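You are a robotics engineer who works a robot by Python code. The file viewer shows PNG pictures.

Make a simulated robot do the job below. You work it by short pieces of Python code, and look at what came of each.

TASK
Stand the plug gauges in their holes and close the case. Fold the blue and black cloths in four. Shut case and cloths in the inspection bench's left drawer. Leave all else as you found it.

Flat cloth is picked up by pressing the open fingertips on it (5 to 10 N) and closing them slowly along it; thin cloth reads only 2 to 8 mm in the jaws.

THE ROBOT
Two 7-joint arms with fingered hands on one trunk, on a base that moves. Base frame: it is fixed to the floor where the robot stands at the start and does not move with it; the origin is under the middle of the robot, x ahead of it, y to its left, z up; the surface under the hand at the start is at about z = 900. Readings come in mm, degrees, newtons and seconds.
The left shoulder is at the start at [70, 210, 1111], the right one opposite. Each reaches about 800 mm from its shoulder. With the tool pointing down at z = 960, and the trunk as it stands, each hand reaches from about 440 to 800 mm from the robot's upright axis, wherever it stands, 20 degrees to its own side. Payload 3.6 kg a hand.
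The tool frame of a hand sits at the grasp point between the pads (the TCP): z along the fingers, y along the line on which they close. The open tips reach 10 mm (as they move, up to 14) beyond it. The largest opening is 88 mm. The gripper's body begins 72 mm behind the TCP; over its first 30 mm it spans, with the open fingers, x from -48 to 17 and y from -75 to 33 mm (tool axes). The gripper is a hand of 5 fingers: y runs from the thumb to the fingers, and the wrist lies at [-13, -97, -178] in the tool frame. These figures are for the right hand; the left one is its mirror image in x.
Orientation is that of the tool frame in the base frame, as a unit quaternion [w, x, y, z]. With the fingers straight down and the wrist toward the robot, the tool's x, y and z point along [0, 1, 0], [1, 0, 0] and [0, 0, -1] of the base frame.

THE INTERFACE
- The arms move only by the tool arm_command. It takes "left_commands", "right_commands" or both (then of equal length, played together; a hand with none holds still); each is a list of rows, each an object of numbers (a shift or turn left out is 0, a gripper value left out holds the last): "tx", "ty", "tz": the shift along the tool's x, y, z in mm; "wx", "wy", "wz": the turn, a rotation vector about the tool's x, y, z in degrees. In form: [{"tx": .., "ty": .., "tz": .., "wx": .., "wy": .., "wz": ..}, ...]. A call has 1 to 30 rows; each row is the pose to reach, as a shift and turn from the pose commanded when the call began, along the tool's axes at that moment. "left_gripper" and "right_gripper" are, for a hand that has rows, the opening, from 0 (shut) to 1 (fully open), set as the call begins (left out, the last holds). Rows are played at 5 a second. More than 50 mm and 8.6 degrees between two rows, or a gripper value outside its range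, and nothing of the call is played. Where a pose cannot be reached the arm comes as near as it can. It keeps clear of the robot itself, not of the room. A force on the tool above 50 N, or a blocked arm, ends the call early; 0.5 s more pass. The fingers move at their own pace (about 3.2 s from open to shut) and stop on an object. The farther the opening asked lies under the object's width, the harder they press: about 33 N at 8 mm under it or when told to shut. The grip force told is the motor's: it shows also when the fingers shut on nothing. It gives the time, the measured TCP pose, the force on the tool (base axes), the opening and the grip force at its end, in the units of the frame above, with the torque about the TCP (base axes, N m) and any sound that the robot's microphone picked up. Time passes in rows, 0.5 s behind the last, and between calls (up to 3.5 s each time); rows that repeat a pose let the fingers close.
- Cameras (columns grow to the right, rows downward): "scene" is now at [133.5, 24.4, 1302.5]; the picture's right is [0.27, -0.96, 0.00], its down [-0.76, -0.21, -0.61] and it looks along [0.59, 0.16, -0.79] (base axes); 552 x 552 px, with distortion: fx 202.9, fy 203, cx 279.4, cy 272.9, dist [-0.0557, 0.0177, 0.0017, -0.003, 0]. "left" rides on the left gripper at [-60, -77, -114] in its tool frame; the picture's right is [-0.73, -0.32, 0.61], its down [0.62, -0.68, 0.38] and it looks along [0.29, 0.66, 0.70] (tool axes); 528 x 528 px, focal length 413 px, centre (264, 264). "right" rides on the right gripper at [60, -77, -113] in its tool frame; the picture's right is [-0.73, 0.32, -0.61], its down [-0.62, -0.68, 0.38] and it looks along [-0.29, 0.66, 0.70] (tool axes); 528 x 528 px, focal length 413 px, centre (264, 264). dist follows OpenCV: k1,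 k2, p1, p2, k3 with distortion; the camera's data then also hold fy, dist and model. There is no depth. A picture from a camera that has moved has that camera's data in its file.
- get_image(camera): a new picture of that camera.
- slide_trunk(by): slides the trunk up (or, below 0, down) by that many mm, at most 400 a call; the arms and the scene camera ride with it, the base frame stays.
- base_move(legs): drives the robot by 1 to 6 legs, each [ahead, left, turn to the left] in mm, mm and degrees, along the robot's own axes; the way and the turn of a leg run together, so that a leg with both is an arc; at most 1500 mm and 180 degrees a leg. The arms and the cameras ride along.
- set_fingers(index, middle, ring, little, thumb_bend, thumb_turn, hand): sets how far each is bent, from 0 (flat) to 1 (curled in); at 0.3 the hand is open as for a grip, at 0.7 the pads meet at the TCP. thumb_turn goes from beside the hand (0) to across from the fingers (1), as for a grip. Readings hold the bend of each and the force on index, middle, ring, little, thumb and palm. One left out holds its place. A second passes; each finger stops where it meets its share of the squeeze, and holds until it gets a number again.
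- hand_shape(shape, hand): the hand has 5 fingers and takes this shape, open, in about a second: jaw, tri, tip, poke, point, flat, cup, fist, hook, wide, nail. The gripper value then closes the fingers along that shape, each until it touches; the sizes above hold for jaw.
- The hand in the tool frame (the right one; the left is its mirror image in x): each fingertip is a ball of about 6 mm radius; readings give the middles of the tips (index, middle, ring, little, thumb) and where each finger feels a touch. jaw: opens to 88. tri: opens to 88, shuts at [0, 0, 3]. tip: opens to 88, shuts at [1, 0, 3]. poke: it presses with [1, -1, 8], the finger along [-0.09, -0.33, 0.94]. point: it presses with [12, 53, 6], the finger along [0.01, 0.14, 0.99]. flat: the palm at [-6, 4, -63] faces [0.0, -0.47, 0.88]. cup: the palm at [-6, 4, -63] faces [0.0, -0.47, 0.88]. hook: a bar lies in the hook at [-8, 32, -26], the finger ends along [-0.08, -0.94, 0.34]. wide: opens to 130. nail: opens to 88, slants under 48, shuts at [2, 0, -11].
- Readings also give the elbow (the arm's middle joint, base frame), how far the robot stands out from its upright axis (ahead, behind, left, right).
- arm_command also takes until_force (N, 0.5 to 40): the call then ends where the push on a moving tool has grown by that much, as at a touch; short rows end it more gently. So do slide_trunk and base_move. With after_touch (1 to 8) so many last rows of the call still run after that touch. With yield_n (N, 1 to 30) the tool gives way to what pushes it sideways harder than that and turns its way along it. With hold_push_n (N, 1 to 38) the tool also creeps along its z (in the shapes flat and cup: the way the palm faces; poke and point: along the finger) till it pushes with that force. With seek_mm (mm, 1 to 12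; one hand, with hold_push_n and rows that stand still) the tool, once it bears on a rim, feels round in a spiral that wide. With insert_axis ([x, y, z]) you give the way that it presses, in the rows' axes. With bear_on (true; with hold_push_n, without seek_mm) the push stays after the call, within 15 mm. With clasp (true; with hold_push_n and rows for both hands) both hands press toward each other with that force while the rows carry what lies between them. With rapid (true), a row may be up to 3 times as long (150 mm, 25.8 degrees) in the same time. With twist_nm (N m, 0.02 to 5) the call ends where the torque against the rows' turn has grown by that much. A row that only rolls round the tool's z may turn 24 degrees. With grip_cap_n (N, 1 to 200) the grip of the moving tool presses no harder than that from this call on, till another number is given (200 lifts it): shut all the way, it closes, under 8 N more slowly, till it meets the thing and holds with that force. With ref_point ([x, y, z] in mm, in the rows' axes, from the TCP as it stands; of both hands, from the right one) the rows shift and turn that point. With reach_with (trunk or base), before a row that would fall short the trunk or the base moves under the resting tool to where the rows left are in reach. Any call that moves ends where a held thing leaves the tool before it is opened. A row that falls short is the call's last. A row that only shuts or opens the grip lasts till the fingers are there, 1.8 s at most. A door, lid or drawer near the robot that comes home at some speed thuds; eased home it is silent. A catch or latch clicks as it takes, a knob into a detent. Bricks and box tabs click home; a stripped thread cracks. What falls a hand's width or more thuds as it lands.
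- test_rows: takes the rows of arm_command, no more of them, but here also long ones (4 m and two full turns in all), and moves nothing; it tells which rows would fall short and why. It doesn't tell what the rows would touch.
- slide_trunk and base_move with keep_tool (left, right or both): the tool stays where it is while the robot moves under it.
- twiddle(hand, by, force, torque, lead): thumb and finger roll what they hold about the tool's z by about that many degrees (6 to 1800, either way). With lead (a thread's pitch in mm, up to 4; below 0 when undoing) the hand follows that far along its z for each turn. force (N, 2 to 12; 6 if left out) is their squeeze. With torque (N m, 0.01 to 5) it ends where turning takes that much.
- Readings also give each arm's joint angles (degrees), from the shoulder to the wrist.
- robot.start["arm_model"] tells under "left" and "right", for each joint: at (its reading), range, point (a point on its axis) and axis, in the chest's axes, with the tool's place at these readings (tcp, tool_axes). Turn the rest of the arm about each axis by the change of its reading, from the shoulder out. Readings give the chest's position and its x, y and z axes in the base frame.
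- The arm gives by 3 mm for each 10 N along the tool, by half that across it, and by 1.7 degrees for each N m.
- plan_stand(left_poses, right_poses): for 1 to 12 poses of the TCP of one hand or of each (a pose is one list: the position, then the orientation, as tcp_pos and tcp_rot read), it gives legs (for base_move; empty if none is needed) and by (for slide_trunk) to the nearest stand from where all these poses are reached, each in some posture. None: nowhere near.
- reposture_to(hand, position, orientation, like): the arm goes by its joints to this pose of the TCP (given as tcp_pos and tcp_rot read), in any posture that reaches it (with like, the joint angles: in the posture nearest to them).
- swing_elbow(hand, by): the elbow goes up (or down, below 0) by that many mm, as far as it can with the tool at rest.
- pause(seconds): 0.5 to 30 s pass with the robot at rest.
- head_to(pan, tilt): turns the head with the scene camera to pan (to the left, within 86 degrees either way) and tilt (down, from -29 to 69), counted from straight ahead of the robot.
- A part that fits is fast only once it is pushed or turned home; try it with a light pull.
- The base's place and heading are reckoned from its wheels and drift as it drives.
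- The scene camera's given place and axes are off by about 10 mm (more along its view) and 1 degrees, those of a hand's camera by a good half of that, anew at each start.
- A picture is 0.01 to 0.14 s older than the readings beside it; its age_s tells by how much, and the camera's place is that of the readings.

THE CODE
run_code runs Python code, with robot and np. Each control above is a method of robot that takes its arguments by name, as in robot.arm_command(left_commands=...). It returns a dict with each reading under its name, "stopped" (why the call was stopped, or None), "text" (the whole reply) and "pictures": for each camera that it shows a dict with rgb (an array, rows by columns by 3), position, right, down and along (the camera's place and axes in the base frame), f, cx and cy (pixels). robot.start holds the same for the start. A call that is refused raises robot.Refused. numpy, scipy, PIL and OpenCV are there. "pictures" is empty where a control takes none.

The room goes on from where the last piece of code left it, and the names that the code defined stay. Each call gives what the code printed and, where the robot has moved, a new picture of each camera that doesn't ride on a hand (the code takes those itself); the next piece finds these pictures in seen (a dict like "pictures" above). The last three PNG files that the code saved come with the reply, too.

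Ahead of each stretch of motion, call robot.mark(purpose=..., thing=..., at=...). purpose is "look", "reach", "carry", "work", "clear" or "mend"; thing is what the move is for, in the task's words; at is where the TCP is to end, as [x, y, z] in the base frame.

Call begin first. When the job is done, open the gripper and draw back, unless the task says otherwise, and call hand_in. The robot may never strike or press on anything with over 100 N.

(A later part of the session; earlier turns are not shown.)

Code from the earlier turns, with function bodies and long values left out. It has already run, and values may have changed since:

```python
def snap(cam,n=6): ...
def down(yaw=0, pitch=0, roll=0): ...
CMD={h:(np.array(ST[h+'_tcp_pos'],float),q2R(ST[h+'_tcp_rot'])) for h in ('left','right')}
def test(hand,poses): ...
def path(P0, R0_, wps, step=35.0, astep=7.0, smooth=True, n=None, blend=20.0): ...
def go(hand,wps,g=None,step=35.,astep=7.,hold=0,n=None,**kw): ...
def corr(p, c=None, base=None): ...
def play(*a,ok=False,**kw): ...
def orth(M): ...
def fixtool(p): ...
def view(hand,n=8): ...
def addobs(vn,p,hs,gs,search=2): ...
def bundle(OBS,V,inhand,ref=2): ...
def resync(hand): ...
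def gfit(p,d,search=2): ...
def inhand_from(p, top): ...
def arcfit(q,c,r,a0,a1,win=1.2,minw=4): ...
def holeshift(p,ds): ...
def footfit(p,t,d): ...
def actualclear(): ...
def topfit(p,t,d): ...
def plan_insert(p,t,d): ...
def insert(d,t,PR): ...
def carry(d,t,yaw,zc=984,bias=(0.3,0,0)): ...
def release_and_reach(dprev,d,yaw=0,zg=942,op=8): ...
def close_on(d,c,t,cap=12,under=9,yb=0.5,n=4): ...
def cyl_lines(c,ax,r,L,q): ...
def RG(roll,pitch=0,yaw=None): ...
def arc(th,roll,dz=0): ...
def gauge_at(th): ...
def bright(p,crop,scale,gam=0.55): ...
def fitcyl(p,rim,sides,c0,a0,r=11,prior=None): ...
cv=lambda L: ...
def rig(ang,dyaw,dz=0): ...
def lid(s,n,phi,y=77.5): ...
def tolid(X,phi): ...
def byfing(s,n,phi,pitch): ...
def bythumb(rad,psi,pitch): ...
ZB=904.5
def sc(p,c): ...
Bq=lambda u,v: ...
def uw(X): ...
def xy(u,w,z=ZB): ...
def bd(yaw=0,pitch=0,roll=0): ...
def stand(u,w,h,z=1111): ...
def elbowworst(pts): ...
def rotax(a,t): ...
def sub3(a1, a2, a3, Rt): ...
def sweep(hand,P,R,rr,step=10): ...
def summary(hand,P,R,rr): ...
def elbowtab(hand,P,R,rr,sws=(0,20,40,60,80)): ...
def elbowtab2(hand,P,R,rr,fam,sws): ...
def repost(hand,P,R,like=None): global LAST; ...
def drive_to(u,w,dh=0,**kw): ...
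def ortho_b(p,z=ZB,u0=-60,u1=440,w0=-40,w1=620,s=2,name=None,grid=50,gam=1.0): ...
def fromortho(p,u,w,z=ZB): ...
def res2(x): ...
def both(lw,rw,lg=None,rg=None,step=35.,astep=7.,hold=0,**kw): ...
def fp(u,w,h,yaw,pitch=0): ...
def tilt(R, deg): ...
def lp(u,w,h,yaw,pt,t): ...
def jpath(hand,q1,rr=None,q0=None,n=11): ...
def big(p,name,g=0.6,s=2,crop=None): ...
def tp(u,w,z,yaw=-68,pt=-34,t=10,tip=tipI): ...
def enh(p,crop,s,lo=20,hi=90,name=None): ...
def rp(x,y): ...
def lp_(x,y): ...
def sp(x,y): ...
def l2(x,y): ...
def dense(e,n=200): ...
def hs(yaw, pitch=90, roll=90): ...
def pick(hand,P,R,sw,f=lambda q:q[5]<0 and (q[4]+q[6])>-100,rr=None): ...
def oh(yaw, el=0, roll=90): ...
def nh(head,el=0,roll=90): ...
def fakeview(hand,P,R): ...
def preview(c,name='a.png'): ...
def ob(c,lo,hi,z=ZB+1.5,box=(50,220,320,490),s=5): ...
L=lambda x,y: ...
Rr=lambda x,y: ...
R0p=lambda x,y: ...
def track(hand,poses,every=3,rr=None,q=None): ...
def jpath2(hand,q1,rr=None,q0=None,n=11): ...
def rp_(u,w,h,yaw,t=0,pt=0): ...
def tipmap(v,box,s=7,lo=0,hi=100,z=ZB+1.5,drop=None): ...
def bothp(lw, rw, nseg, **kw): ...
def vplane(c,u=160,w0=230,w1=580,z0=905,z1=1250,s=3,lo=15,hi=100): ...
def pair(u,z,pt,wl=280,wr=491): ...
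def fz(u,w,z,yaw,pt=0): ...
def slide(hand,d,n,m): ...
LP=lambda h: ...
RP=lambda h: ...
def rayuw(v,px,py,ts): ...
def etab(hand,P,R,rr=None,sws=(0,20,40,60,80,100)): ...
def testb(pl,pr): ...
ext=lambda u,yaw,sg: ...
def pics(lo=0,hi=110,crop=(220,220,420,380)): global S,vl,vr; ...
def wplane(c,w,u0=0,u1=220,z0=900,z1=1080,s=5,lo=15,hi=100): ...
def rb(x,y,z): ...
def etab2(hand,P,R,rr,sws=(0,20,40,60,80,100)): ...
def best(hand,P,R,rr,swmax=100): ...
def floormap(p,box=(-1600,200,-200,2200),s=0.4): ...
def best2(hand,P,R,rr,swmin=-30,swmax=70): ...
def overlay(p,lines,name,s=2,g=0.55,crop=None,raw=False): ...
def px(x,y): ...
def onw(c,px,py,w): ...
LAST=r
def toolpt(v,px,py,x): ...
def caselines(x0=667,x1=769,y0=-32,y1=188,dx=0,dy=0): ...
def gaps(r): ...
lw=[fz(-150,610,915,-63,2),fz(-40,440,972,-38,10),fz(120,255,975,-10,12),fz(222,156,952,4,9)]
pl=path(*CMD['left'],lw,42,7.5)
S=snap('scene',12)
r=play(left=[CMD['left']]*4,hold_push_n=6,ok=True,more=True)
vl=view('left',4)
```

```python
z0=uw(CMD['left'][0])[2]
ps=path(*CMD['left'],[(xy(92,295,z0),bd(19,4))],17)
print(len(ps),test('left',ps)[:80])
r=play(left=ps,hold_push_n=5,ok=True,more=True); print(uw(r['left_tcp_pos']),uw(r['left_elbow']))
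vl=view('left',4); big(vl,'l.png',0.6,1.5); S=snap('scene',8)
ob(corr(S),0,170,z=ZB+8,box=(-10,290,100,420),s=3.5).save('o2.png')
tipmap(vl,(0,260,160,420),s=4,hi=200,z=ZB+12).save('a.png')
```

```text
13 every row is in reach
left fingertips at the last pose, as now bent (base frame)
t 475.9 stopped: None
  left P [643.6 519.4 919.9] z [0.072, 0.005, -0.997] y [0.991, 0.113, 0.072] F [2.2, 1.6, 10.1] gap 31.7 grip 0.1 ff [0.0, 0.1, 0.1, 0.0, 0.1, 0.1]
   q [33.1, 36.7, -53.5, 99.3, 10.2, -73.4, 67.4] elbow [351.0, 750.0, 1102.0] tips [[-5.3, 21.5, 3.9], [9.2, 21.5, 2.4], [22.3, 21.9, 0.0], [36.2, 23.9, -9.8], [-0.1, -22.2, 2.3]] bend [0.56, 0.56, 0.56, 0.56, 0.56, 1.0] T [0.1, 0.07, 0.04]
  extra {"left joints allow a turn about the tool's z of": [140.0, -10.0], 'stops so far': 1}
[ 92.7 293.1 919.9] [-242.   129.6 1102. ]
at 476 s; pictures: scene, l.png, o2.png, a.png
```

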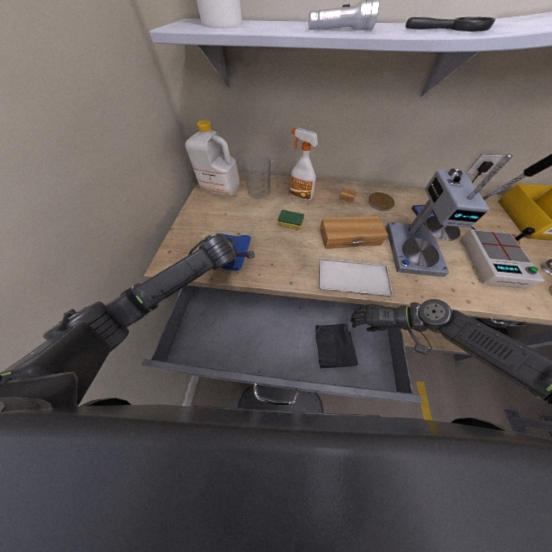

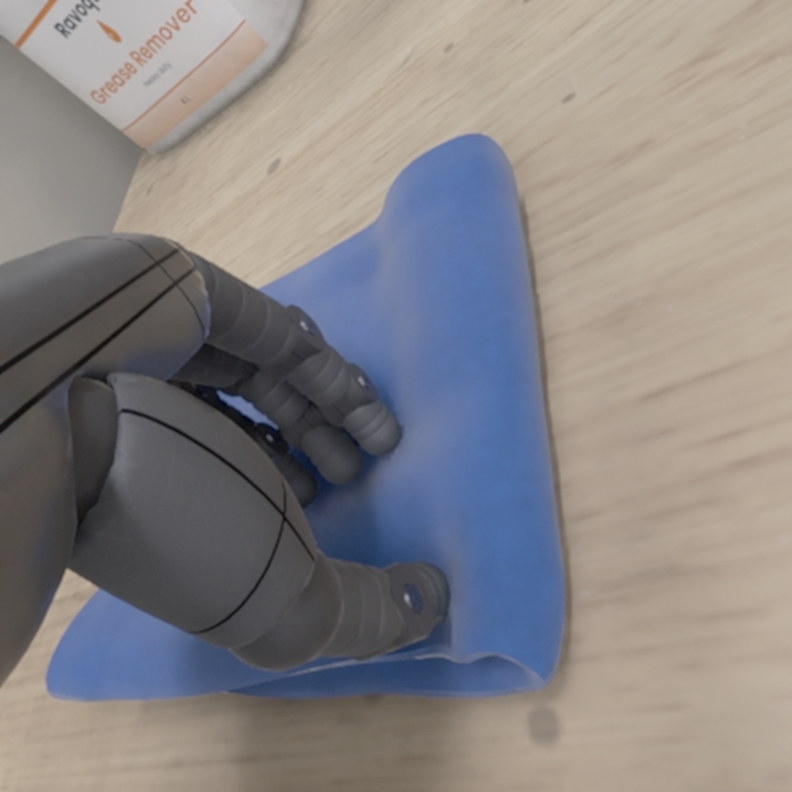

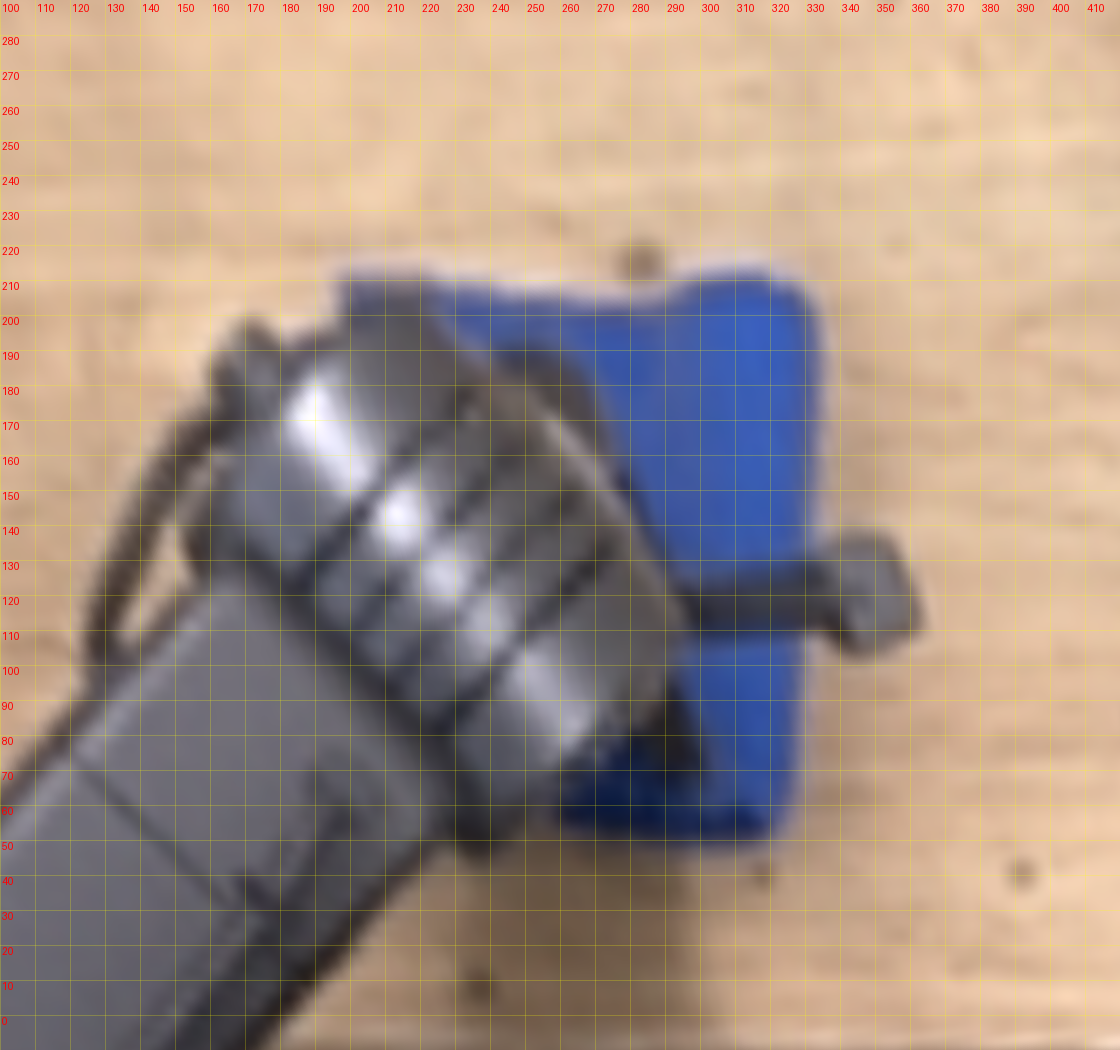

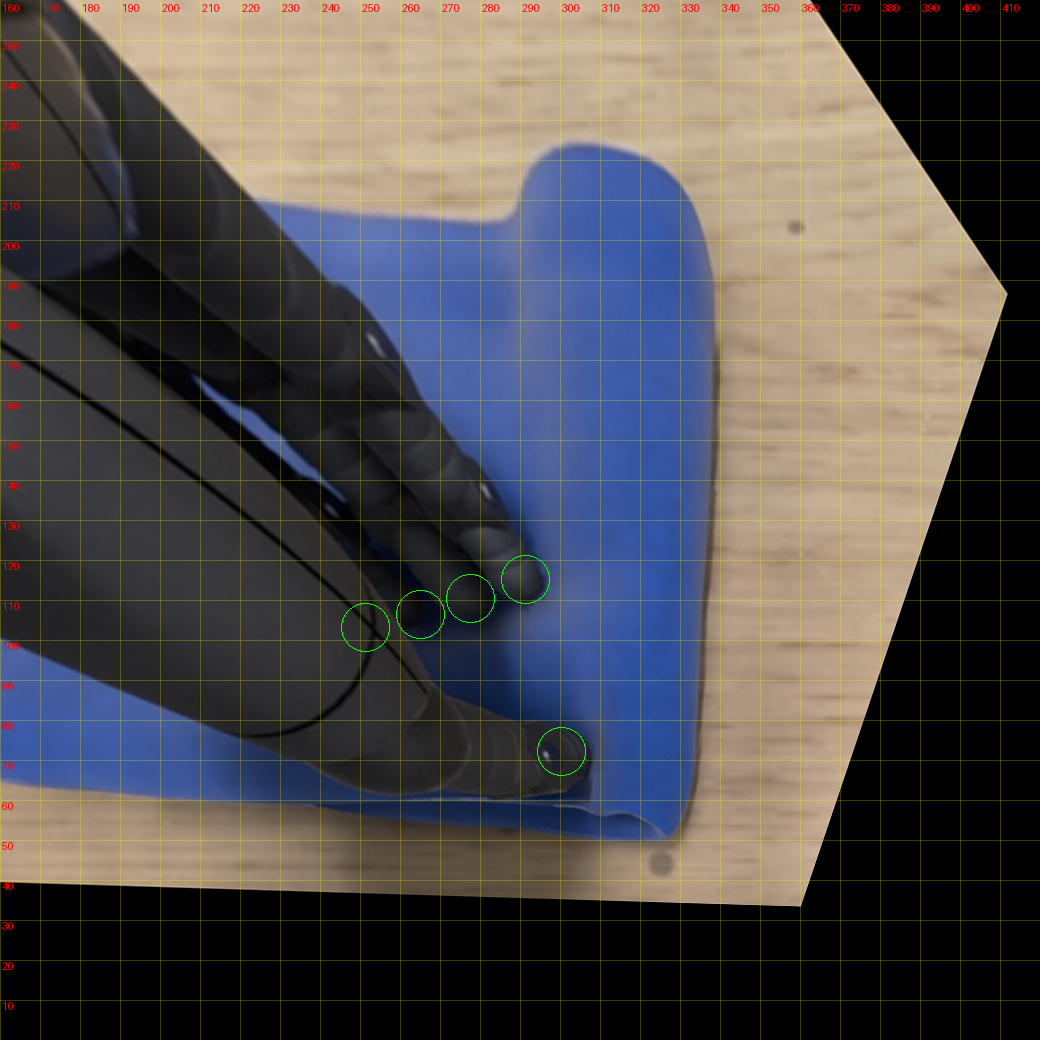

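```python
robot.mark(purpose='reach',thing='blue cloth',at=xy(120,311,920).tolist())
lw=[fz(93,294,938,15,4),fz(105,303,955,-35,0),fz(119,312,945,-86,-13),fz(120,312,934,-90,-15)]
pl=path(*CMD['left'],lw,14,7.6); print(len(pl))
q=track('left',pl,3)
cw=[fz(120,311,917,-90,-15),fz(110,300,990,-85,-10),fz(70,290,1065,-65,0),fz(-60,255,1055,-35,12),fz(-170,225,990,-15,12),fz(-212,215,905,-8,5),fz(-170,215,868,-6,0),fz(-120,215,830,-5,-5),fz(-85,215,775,-5,-10)]
track('left',cw,1,q=q)
print(test('left',pl+cw)[:400])
```

```text
17
0 [ 93. 293. 928.] [37, 39, -58, 100, 13, -72, 69] err 0.0 m 9 elb [-236.  122. 1116.]
3 [ 97. 297. 947.] [48, 46, -69, 101, 27, -59, 58] err 0.0 m 22 elb [-224.   91. 1163.]
6 [102. 301. 954.] [55, 49, -75, 96, 50, -45, 28] err 0.0 m 36 elb [-216.   81. 1191.]
9 [108. 305. 957.] [61, 46, -78, 86, 77, -45, -12] err 0.0 m 36 elb [-196.   91. 1203.]
12 [114. 309. 952.] [65, 39, -79, 73, 92, -56, -44] err 0.0 m 25 elb [-166.  120. 1206.]
15 [119. 312. 944.] [71, 30, -88, 60, 102, -65, -69] err 0.0 m 16 elb [-133.  160. 1221.]
16 [120. 312. 938.] [72, 29, -91, 58, 103, -65, -71] err 0.0 m 16 elb [-129.  166. 1222.]
0 [120. 311. 920.] [70, 28, -91, 55, 104, -64, -73] err 0.0 m 17 elb [-128.  172. 1214.]
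1 [110. 300. 994.] [76, 38, -90, 69, 108, -65, -65] err 0.0 m 16 elb [-147.  125. 1249.]
2 [  70.  290. 1068.] [79, 56, -86, 95, 105, -54, -38] err 0.0 m 27 elb [-214.   55. 1276.]
3 [ -60.  255. 1058.] [68, 90, -91, 135, 59, -26, 19] err 0.0 m 9 elb [-381.   -2. 1300.]
4 [-170.  225.  994.] [65, 103, -120, 143, -23, -25, 89] err 15.1 m 1 elb [-456.    5. 1317.]
5 [-212.  215.  908.] [43, 91, -115, 138, -35, -44, 104] err 0.0 m 6 elb [-402.   -1. 1286.]
6 [-170.  215.  872.] [39, 81, -103, 129, -16, -43, 95] err 0.0 m 15 elb [-366.    4. 1250.]
7 [-120.  215.  834.] [40, 72, -97, 116, 2, -40, 84] err 0.0 m 28 elb [-329.   19. 1214.]
8 [-85. 215. 778.] [40, 61, -96, 100, 15, -35, 74] err 0.0 m 44 elb [-293.   46. 1175.]
left hand would fall short: row 22, 23 (row 22: joint 4 at its end (1 is at the shoulder); short by 59.0 mm and 9.0 degrees; another posture of the arm reaches the last pose; with reach_with the robot looks for a place from which the rows are in reach)
left fingertips at the last pose, as now bent (base frame): [[502.0, 622.0, 767.0], [507.0, 635.0, 768.0], [511.0, 648.0, 771.0], [519.0, 660.0, 78
at 476 s; pictures: scene
```

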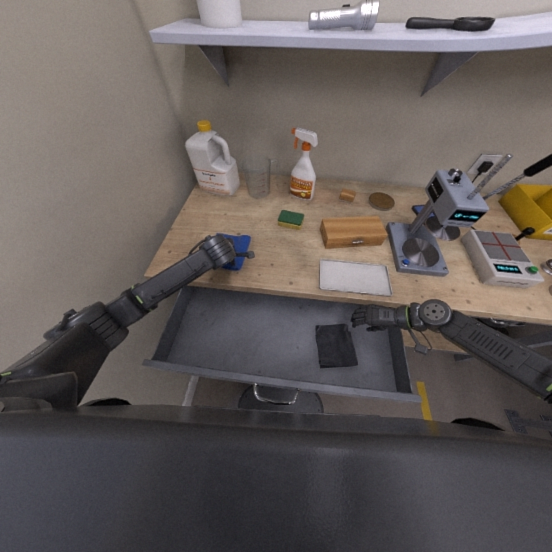

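```python
rw=[fz(-85,728,925,70,12),fz(10,700,990,45,14),fz(150,678,1005,22,12),fz(243,675,982,12.2,4)]
pr=path(*CMD['right'],rw,30,7.6,n=len(pl))
track('right',pr,2)
t=testb(pl,pr); print(t[:200])
if t.startswith('every'):
    r=play(left=pl,right=pr,lg=0.52,rg=1.0,ok=True,more=True); print(uw(r['left_elbow']),uw(r['right_elbow']))
    vl=view('left',5); vr=view('right',5)
    tipmap(vl,(20,240,200,420),s=4,hi=200,z=ZB+12).save('a.png'); big(vl,'l.png',0.6,1.5); overlay(vr,caselines(dx=-4),'r.png')
```

```text
0 [-84. 734. 878.] [1, 67, -38, 106, 109, -38, -78] err 0.0 m 38 elb [-320.  997. 1171.]
2 [-84. 728. 929.] [-2, 75, -36, 118, 103, -28, -60] err 0.0 m 26 elb [-324. 1016. 1215.]
4 [-41. 715. 958.] [5, 74, -37, 121, 83, -26, -30] err 0.0 m 23 elb [-312. 1013. 1210.]
6 [  1. 703. 987.] [10, 68, -34, 122, 61, -32, -2] err 0.0 m 22 elb [-300. 1001. 1187.]
8 [ 51. 694. 998.] [17, 58, -33, 118, 51, -43, 9] err 0.0 m 26 elb [-274.  973. 1149.]
10 [ 103.  685. 1003.] [25, 50, -35, 110, 42, -51, 16] err 0.0 m 30 elb [-238.  940. 1127.]
12 [ 155.  678. 1007.] [34, 42, -40, 101, 36, -55, 23] err 0.0 m 26 elb [-198.  907. 1123.]
14 [206. 676. 995.] [45, 35, -46, 84, 37, -56, 23] err 0.0 m 25 elb [-154.  872. 1137.]
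16 [243. 675. 986.] [52, 29, -51, 69, 39, -55, 23] err 0.0 m 26 elb [-123.  841. 1154.]
every row is in reach
left fingertips at the last pose, as now bent (base frame): [[655.0, 476.0, 924.0], [669.0, 473.0, 925.0], [682.0, 469.0, 928.0], [694.0, 462.0, 937.0], [669.0, 516.0, 936.0]]
ri
  NOTE left off by [-1.6  0.  -4.2]
t 480.5 stopped: None
  left P [664.7 495.2 933.3] z [0.049, 0.254, -0.966] y [-0.202, -0.945, -0.259] F [-1.0, -1.1, -0.2] gap 45.5 grip 0.1 ff [0.0, 0.0, 0.0, 0.1, 0.1, 0.1]
   q [62.7, 28.7, -72.6, 59.9, 88.4, -72.3, -68.8] elbow [442.0, 694.0, 1188.0] tips [[-4.3, 28.9, 3.1], [8.7, 29.4, 2.7], [23.3, 29.3, -0.2], [35.4, 31.2, -10.2], [0.2, -29.4, 2.3]] bend [0.49, 0.49, 0.49, 0.49, 0.5, 1.0] T [0.14, -0.13, 0.03]
  right P [709.5 114.6 985.4] z [0.071, 0.0, -0.998] y [0.998, 0.0, 0.071] F [0.0, -1.1, 0.0] gap 128.8 grip 0.0 ff [0.0, 0.1, 0.0, 0.1, 0.0, 0.0]
   q [47.1, 26.2, -39.9, 71.4, 33.3, -59.4, 17.9] elbow [311.0, 45.0, 1133.0] tips [[5.0, 70.8, -12.0], [-10.1, 71.3, -11.1], [-22.5, 71.2, -13.8], [-39.0, 65.4, -33.0], [0.0, -70.5, -13.4]] bend [0.13, 0.15, 0.12, 0.0, 0.0, 1.0] T [0.17, 0.02, 0.1]
  extra {"left joints allow a turn about the tool's z of": [20.0, -100.0], "right joints allow a turn about the tool's z of": [50.0, -60.0], 'stops so far': 1}
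[-141.2  165.1 1188. ] [-132.1  827.1 1133. ]
at 481 s; pictures: scene, a.png, l.png, r.png
```

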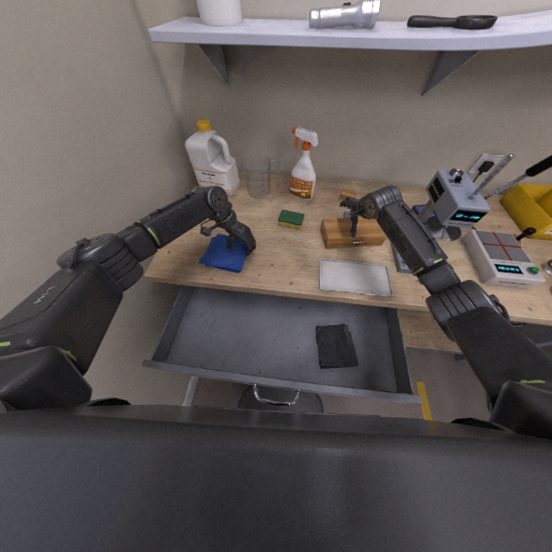

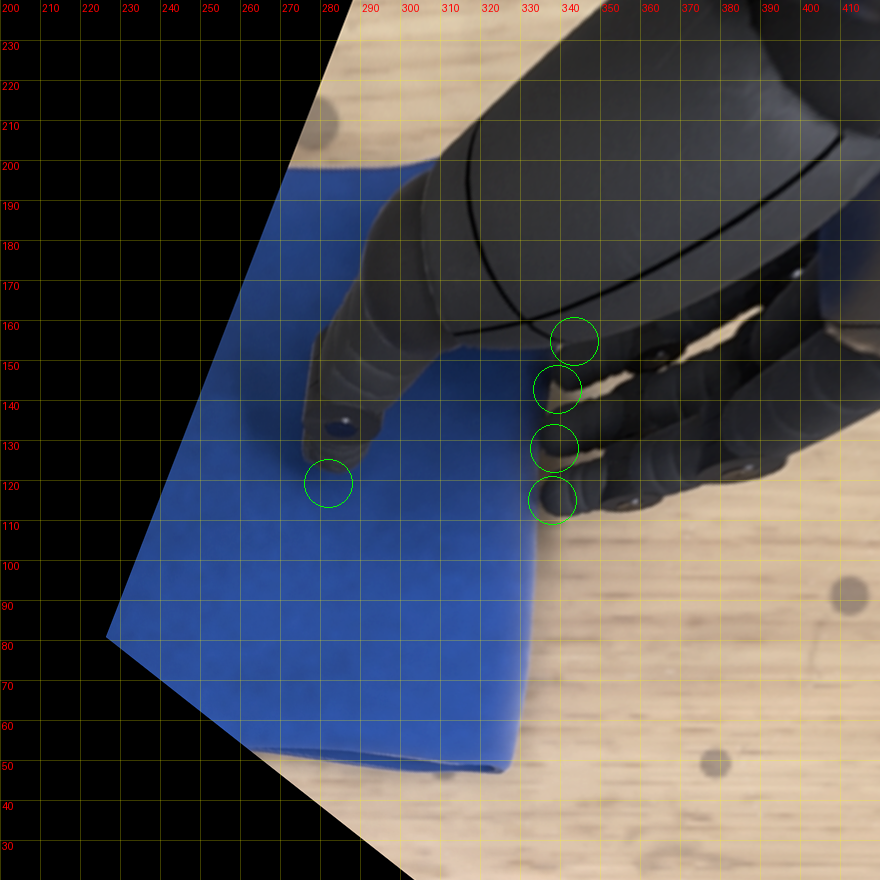

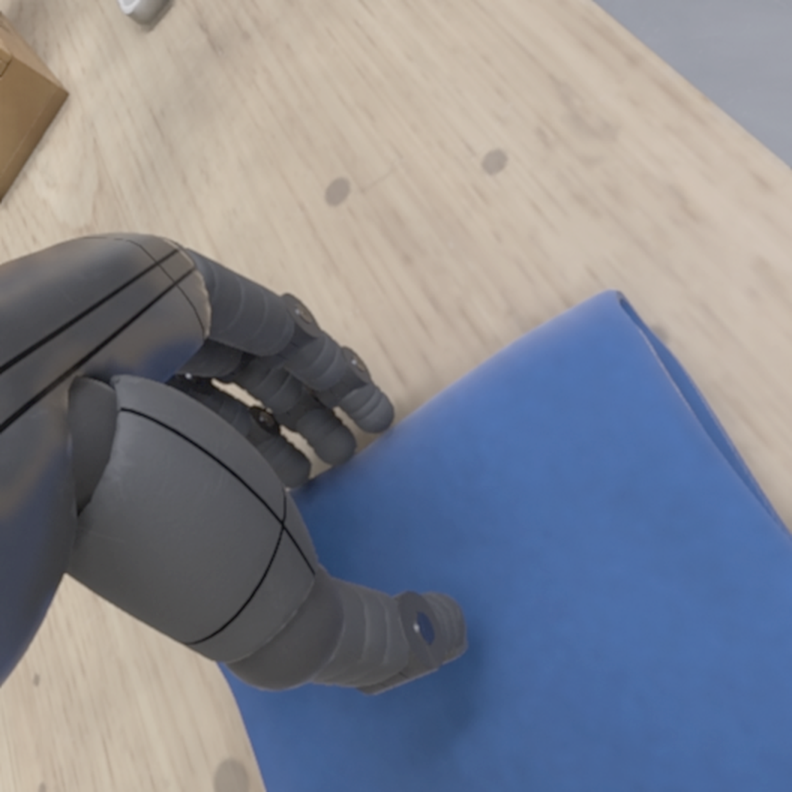

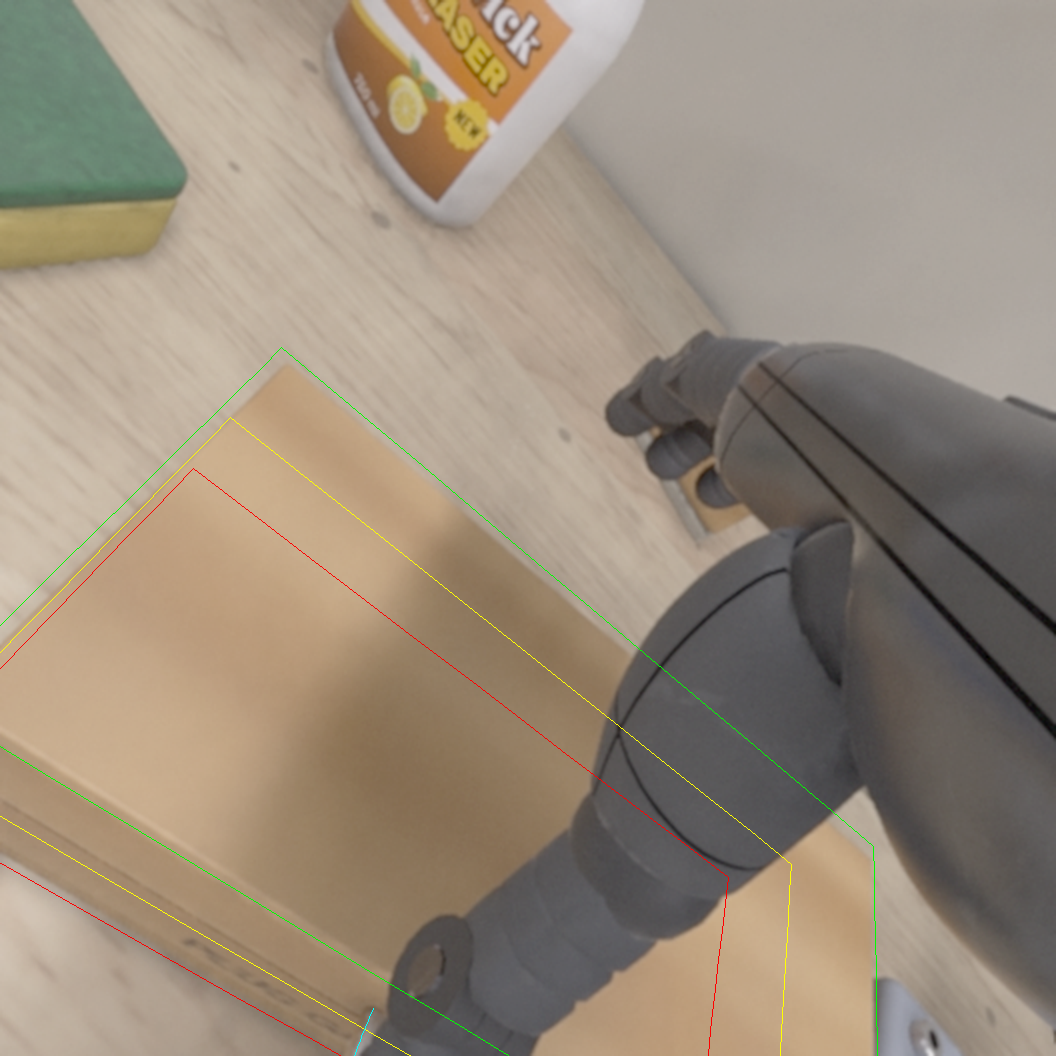

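```python
lw=[fz(120,318,930,-90,-15),fz(120,318,921,-90,-15)]
rw=[(np.array([713,114,965.]),down(0,3)),(np.array([714,114,944.]),down(0,2))]
pl,pr=bothp(lw,rw,[2,2.5])
r=play(left=pl,right=pr,ok=True,more=True); print(uw(r['left_tcp_pos']))
if not r['stopped']:
    pl=[fz(120,318-4*min(1,(i+1)/8),921-3.5*min(1,(i+1)/8),-90,-15) for i in range(10)]
    r=play(left=pl,right=[CMD['right']]*10,lg=0,rg=0,grip_cap_n=14,ok=True,more=True)
gaps(r); pics(crop=(170,160,410,300))
```

```text
NOTE left off by [-1.9 -0.  -4.1]
t 482.0 stopped: None
  left P [663.1 489.3 920.4] z [0.048, 0.254, -0.966] y [-0.2, -0.945, -0.259] F [-0.7, -0.9, 0.5] gap 45.5 grip 0.2 ff [0.1, 0.0, 0.1, 0.0, 0.1, 0.0]
   q [61.7, 27.3, -72.8, 58.3, 87.8, -71.1, -69.4] elbow [441.0, 687.0, 1182.0] tips [[-4.3, 28.9, 3.1], [8.7, 29.4, 2.7], [23.3, 29.3, -0.2], [35.4, 31.2, -10.2], [0.2, -29.4, 2.3]] bend [0.49, 0.49, 0.49, 0.49, 0.5, 1.0] T [0.14, -0.12, 0.03]
  right P [712.9 113.5 943.7] z [0.035, 0.001, -0.999] y [0.999, -0.0, 0.035] F [0.0, -0.7, -0.2] gap 128.8 grip 0.0 ff [0.0, 0.0, 0.0, 0.1, 0.0, 0.0]
   q [46.8, 23.2, -40.7, 62.8, 33.6, -54.5, 14.9] elbow [316.0, 59.0, 1128.0] tips [[5.0, 70.8, -12.0], [-10.1, 71.3, -11.1], [-22.5, 71.2, -13.8], [-39.0, 65.4, -33.0], [0.0, -70.5, -13.4]] bend [0.13, 0.15, 0.12, 0.0, 0.0, 1.0] T [0.11, 0.02, 0.07]
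  extra {"left joints allow a turn about the tool's z of": [20.0, -100.0], "right joints allow a turn about the tool's z of": [80.0, -50.0], 'stops so far': 1}
[118.2 318.4 920.4]
  NOTE left off by [-2.  -1.4 -2.5]
t 486.2 stopped: None
  left P [663.8 491.8 918.5] z [0.049, 0.252, -0.966] y [-0.202, -0.945, -0.257] F [-1.7, -2.4, 4.2] gap 0.0 grip 14.2 ff [0.0, 0.0, 0.0, 0.0, 0.0, 0.0]
   q [61.5, 27.2, -72.6, 57.6, 87.9, -71.1, -70.2] elbow [441.0, 687.0, 1181.0] tips [[-5.2, 3.7, 4.5], [9.2, 4.5, 3.6], [22.7, -0.2, 1.2], [36.5, 0.1, -11.2], [0.1, -12.8, 2.2]] bend [0.69, 0.7, 0.72, 0.72, 0.66, 1.0] T [0.2, -0.11, 0.0]
  right P [713.4 113.4 944.5] z [0.035, 0.004, -0.999] y [0.999, 0.003, 0.035] F [3.2, -1.0, 1.7] gap 100.8 grip 14.5 ff [6.4, 6.0, 3.4, 0.0, 13.2, 0.0]
   q [47.0, 23.1, -40.7, 62.5, 33.9, -54.4, 14.5] elbow [317.0, 60.0, 1128.0] tips [[5.0, 57.2, -3.5], [-10.4, 55.5, 0.5], [-23.2, 55.0, -3.3], [-37.4, 48.3, -17.1], [0.3, -51.8, -0.9]] bend [0.26, 0.26, 0.26, 0.29, 0.38, 0.98] T [0.16, 0.05, 0.19]
  extra {'left_mean force': [-1.52, -2.3, 3.88], 'right_mean force': [2.93, -0.96, 1.58], 'right_touch': [[6.1, 52.2, -11.2], [-10.0, 51.8, 1.3], [-22.7, 52.4, -8.6], None, [-0.4, -48.1, -8.1]], "left joints allow a turn about the tool's z of": [20.0, -110.0], "right joints allow a turn about the tool's z of": [80.0, -50.0], 'stops so far': 1}
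left 17.5 19.6
right 109.1 107.8
at 486 s; pictures: scene, s.png, lr2.png
```

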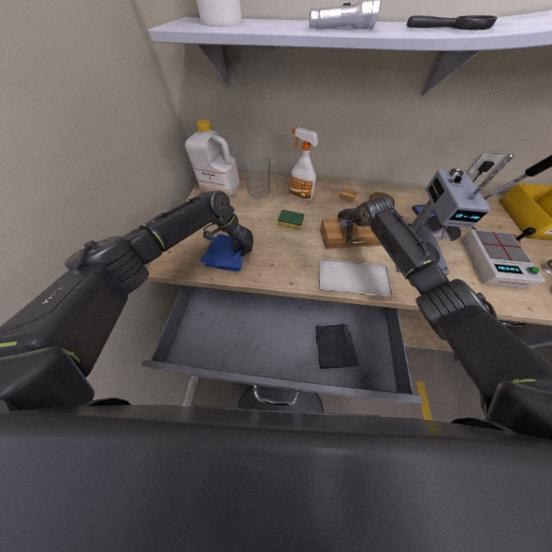

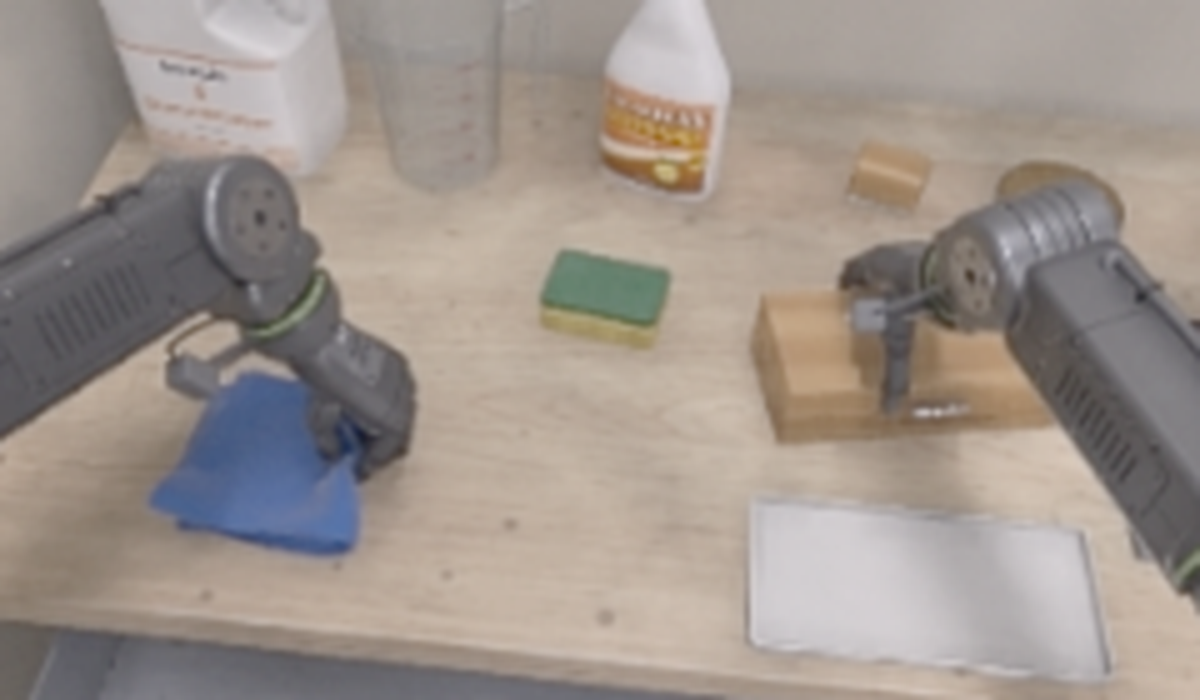

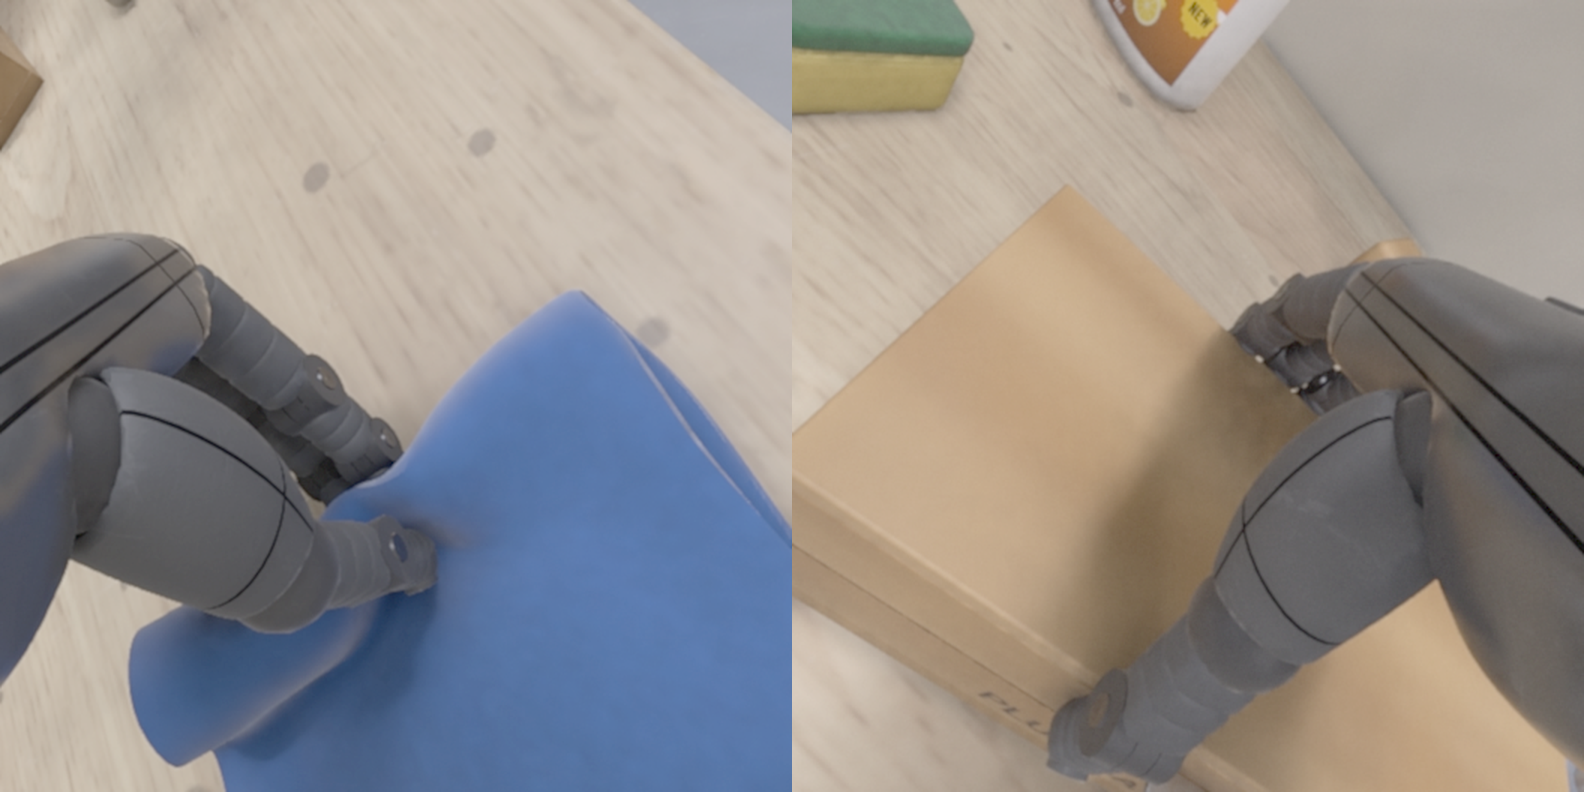

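```python
pics()
print({k:v for k,v in LAST.items() if k not in('pictures','text')})
```

```text
{'stopped': None, 'clock': 486.2, 'left_tcp_pos': [663.8, 491.8, 918.5], 'left_tcp_rot': [-0.129, 0.986, -0.104, 0.011], 'left_contact_force': [-1.7, -2.4, 4.2], 'left_mean force': [-1.52, -2.3, 3.88], 'left_ft_torque': [0.2, -0.11, 0.0], 'left_finger_gap': 0.0, 'left_grip_force': 14.2, 'left_shape': 'jaw', 'left_bend': [0.69, 0.7, 0.72, 0.72, 0.66, 1.0], 'left_finger forces': [0.0, 0.0, 0.0, 0.0, 0.0, 0.0], 'left_fingertips': [[-5.2, 3.7, 4.5], [9.2, 4.5, 3.6], [22.7, -0.2, 1.2], [36.5, 0.1, -11.2], [0.1, -12.8, 2.2]], 'left_joint angles': [61.5, 27.2, -72.6, 57.6, 87.9, -71.1, -70.2], 'left_elbow': [441.0, 687.0, 1181.0], 'right_tcp_pos': [713.4, 113.4, 944.5], 'right_tcp_rot': [0.011, 0.706, 0.708, 0.014], 'right_contact_force': [3.2, -1.0, 1.7], 'right_mean force': [2.93, -0.96, 1.58], 'right_ft_torque': [0.16, 0.05, 0.19], 'right_finger_gap': 100.8, 'right_grip_force': 14.5, 'right_shape': 'wide', 'right_bend': [0.26, 0.26, 0.26, 0.29, 0.38, 0.98], 'right_finger forces': [6.4, 6.0, 3.4, 0.0, 13.2, 0.0], 'right_fingertips': [[5.0, 57.2, -3.5], [-10.4, 55.5, 0.5], [-23.2, 55.0, -3.3], [-37.4, 48.3, -17.1], [0.3, -51.8, -0.9]], 'right_touch': [[6.1, 52.2, -11.2], [-10.0, 51.8, 1.3], [-22.7, 52.4, -8.6], None, [-0.4, -48.1, -8.1]], 'right_joint angles': [47.0, 23.1, -40.7, 62.5, 33.9, -54.4, 14.5], 'right_elbow': [317.0, 60.0, 1128.0], "left joints allow a turn about the tool's z of": [20.0, -110.0], "right joints allow a turn about the tool's z of": [80.0, -50.0], 'trunk travel left (down, up)': [-845.0, 95.0], 'robot x, y, heading': [70.5, 415.2, -8.4], 'stands out': [750.0, 270.0, 400.0, 390.0], 'chest position': [74.6, 412.9, 1309.5], 'chest axes': [[0.9886, -0.1503, -0.0033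], [0.1503, 0.9886, 0.0002], [0.0032, -0.0007, 1.0]], 'head pan, tilt': [3.1, 58.1], 'stops so far': 1}
at 486 s; pictures: s.png, lr2.png
```

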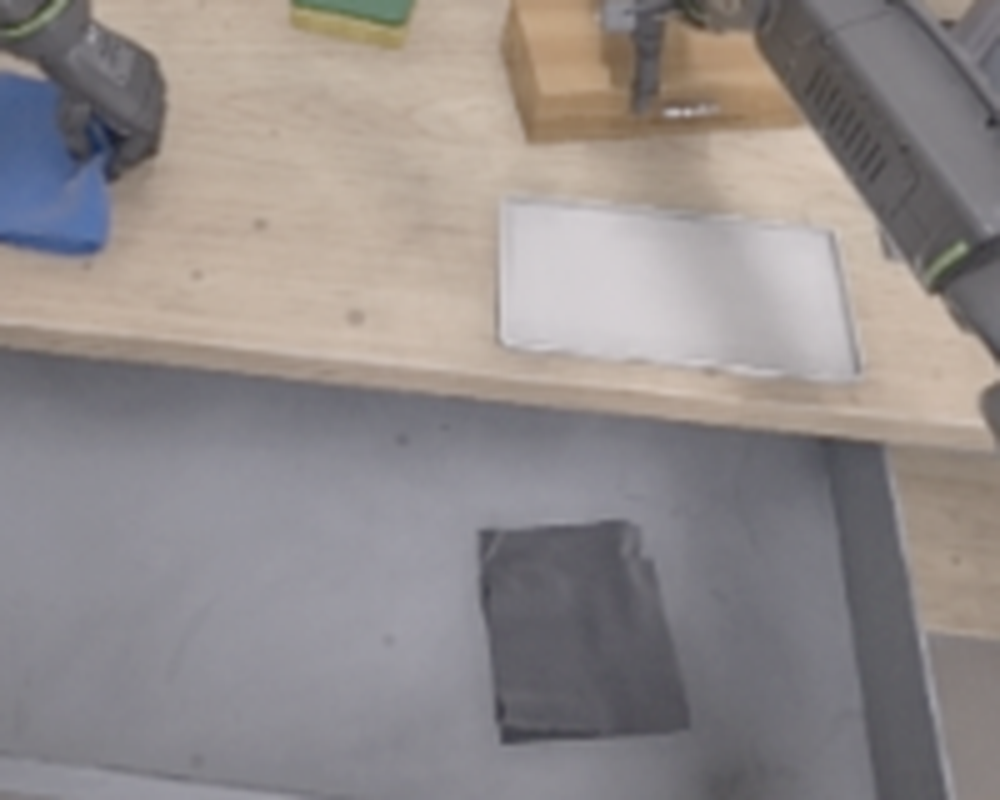

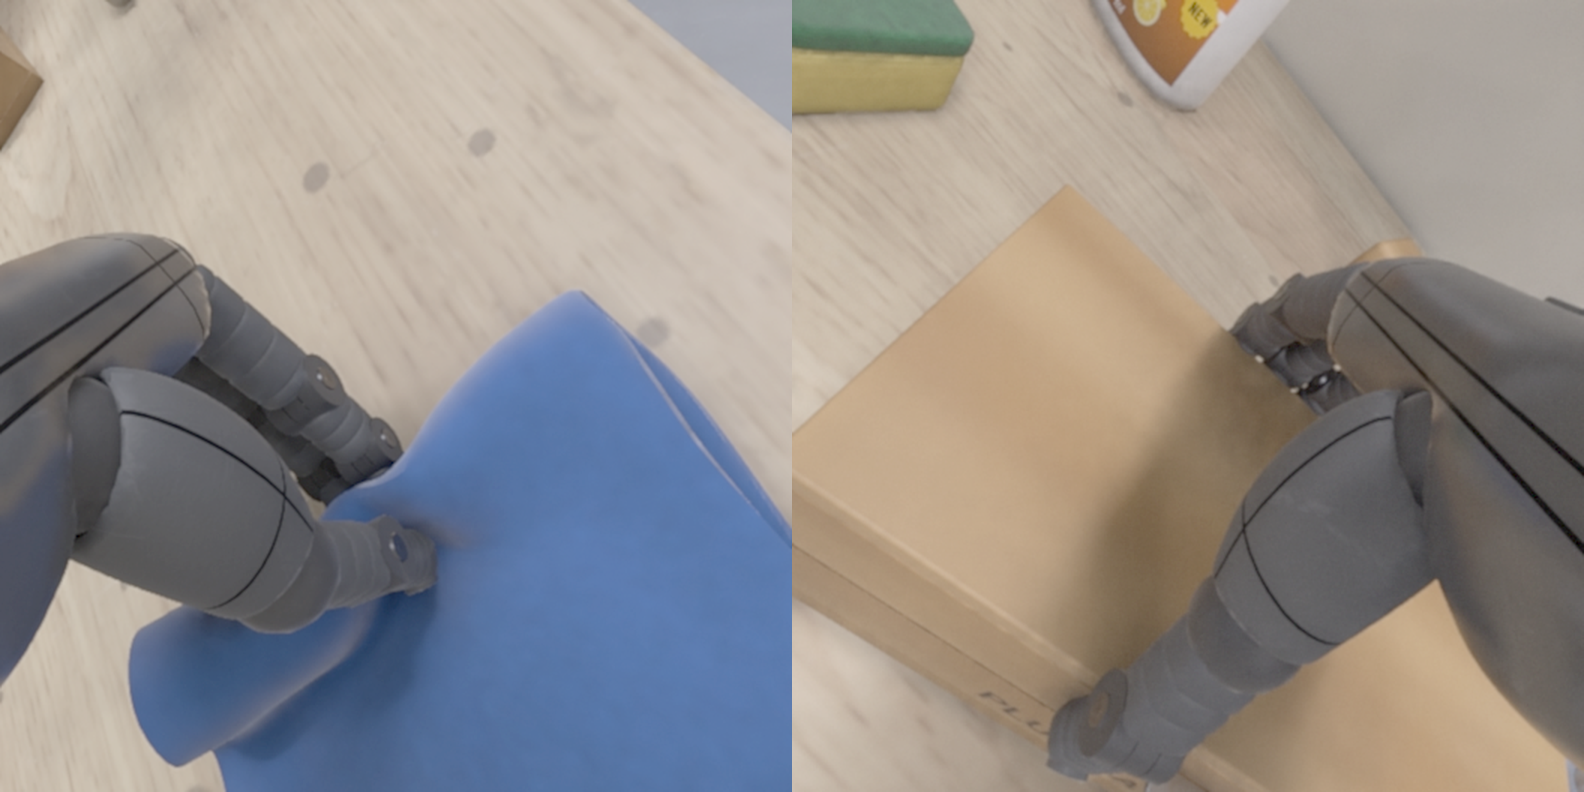

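```python
big(S,'s.png',0.6,2.2)
```

```text
at 486 s; pictures: s.png
```

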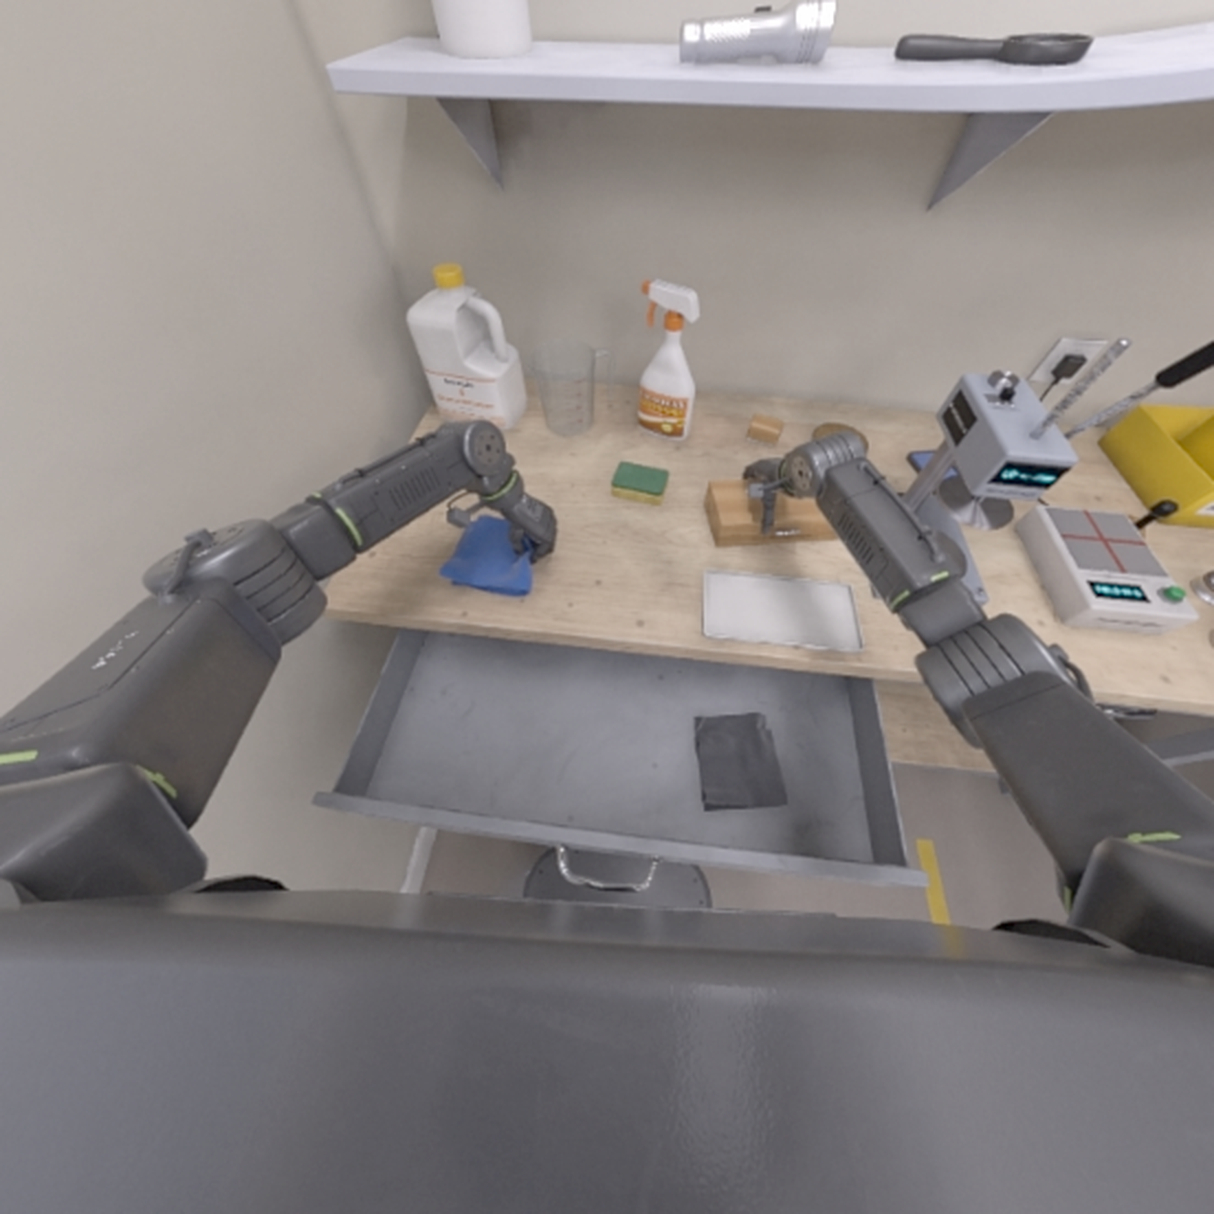

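```python
Sc=corr(S)
im=ob(Sc,10,200,z=ZB+1,box=(-20,400,380,880),s=2.5)
print(type(im))
L=caselines()
for l in L[:1]: print(np.round(l[0]))
overlay(S,L,'ov.png',6,crop=(260,190,420,310))
try: im.save('ob.png')
except Exception as e: print(e)
```

```text
<class 'PIL.Image.Image'>
[[232. 827. 904.]
 [186. 612. 904.]
 [285. 591. 904.]
 [332. 806. 904.]
 [232. 827. 904.]]
at 486 s; pictures: ov.png, ob.png
```

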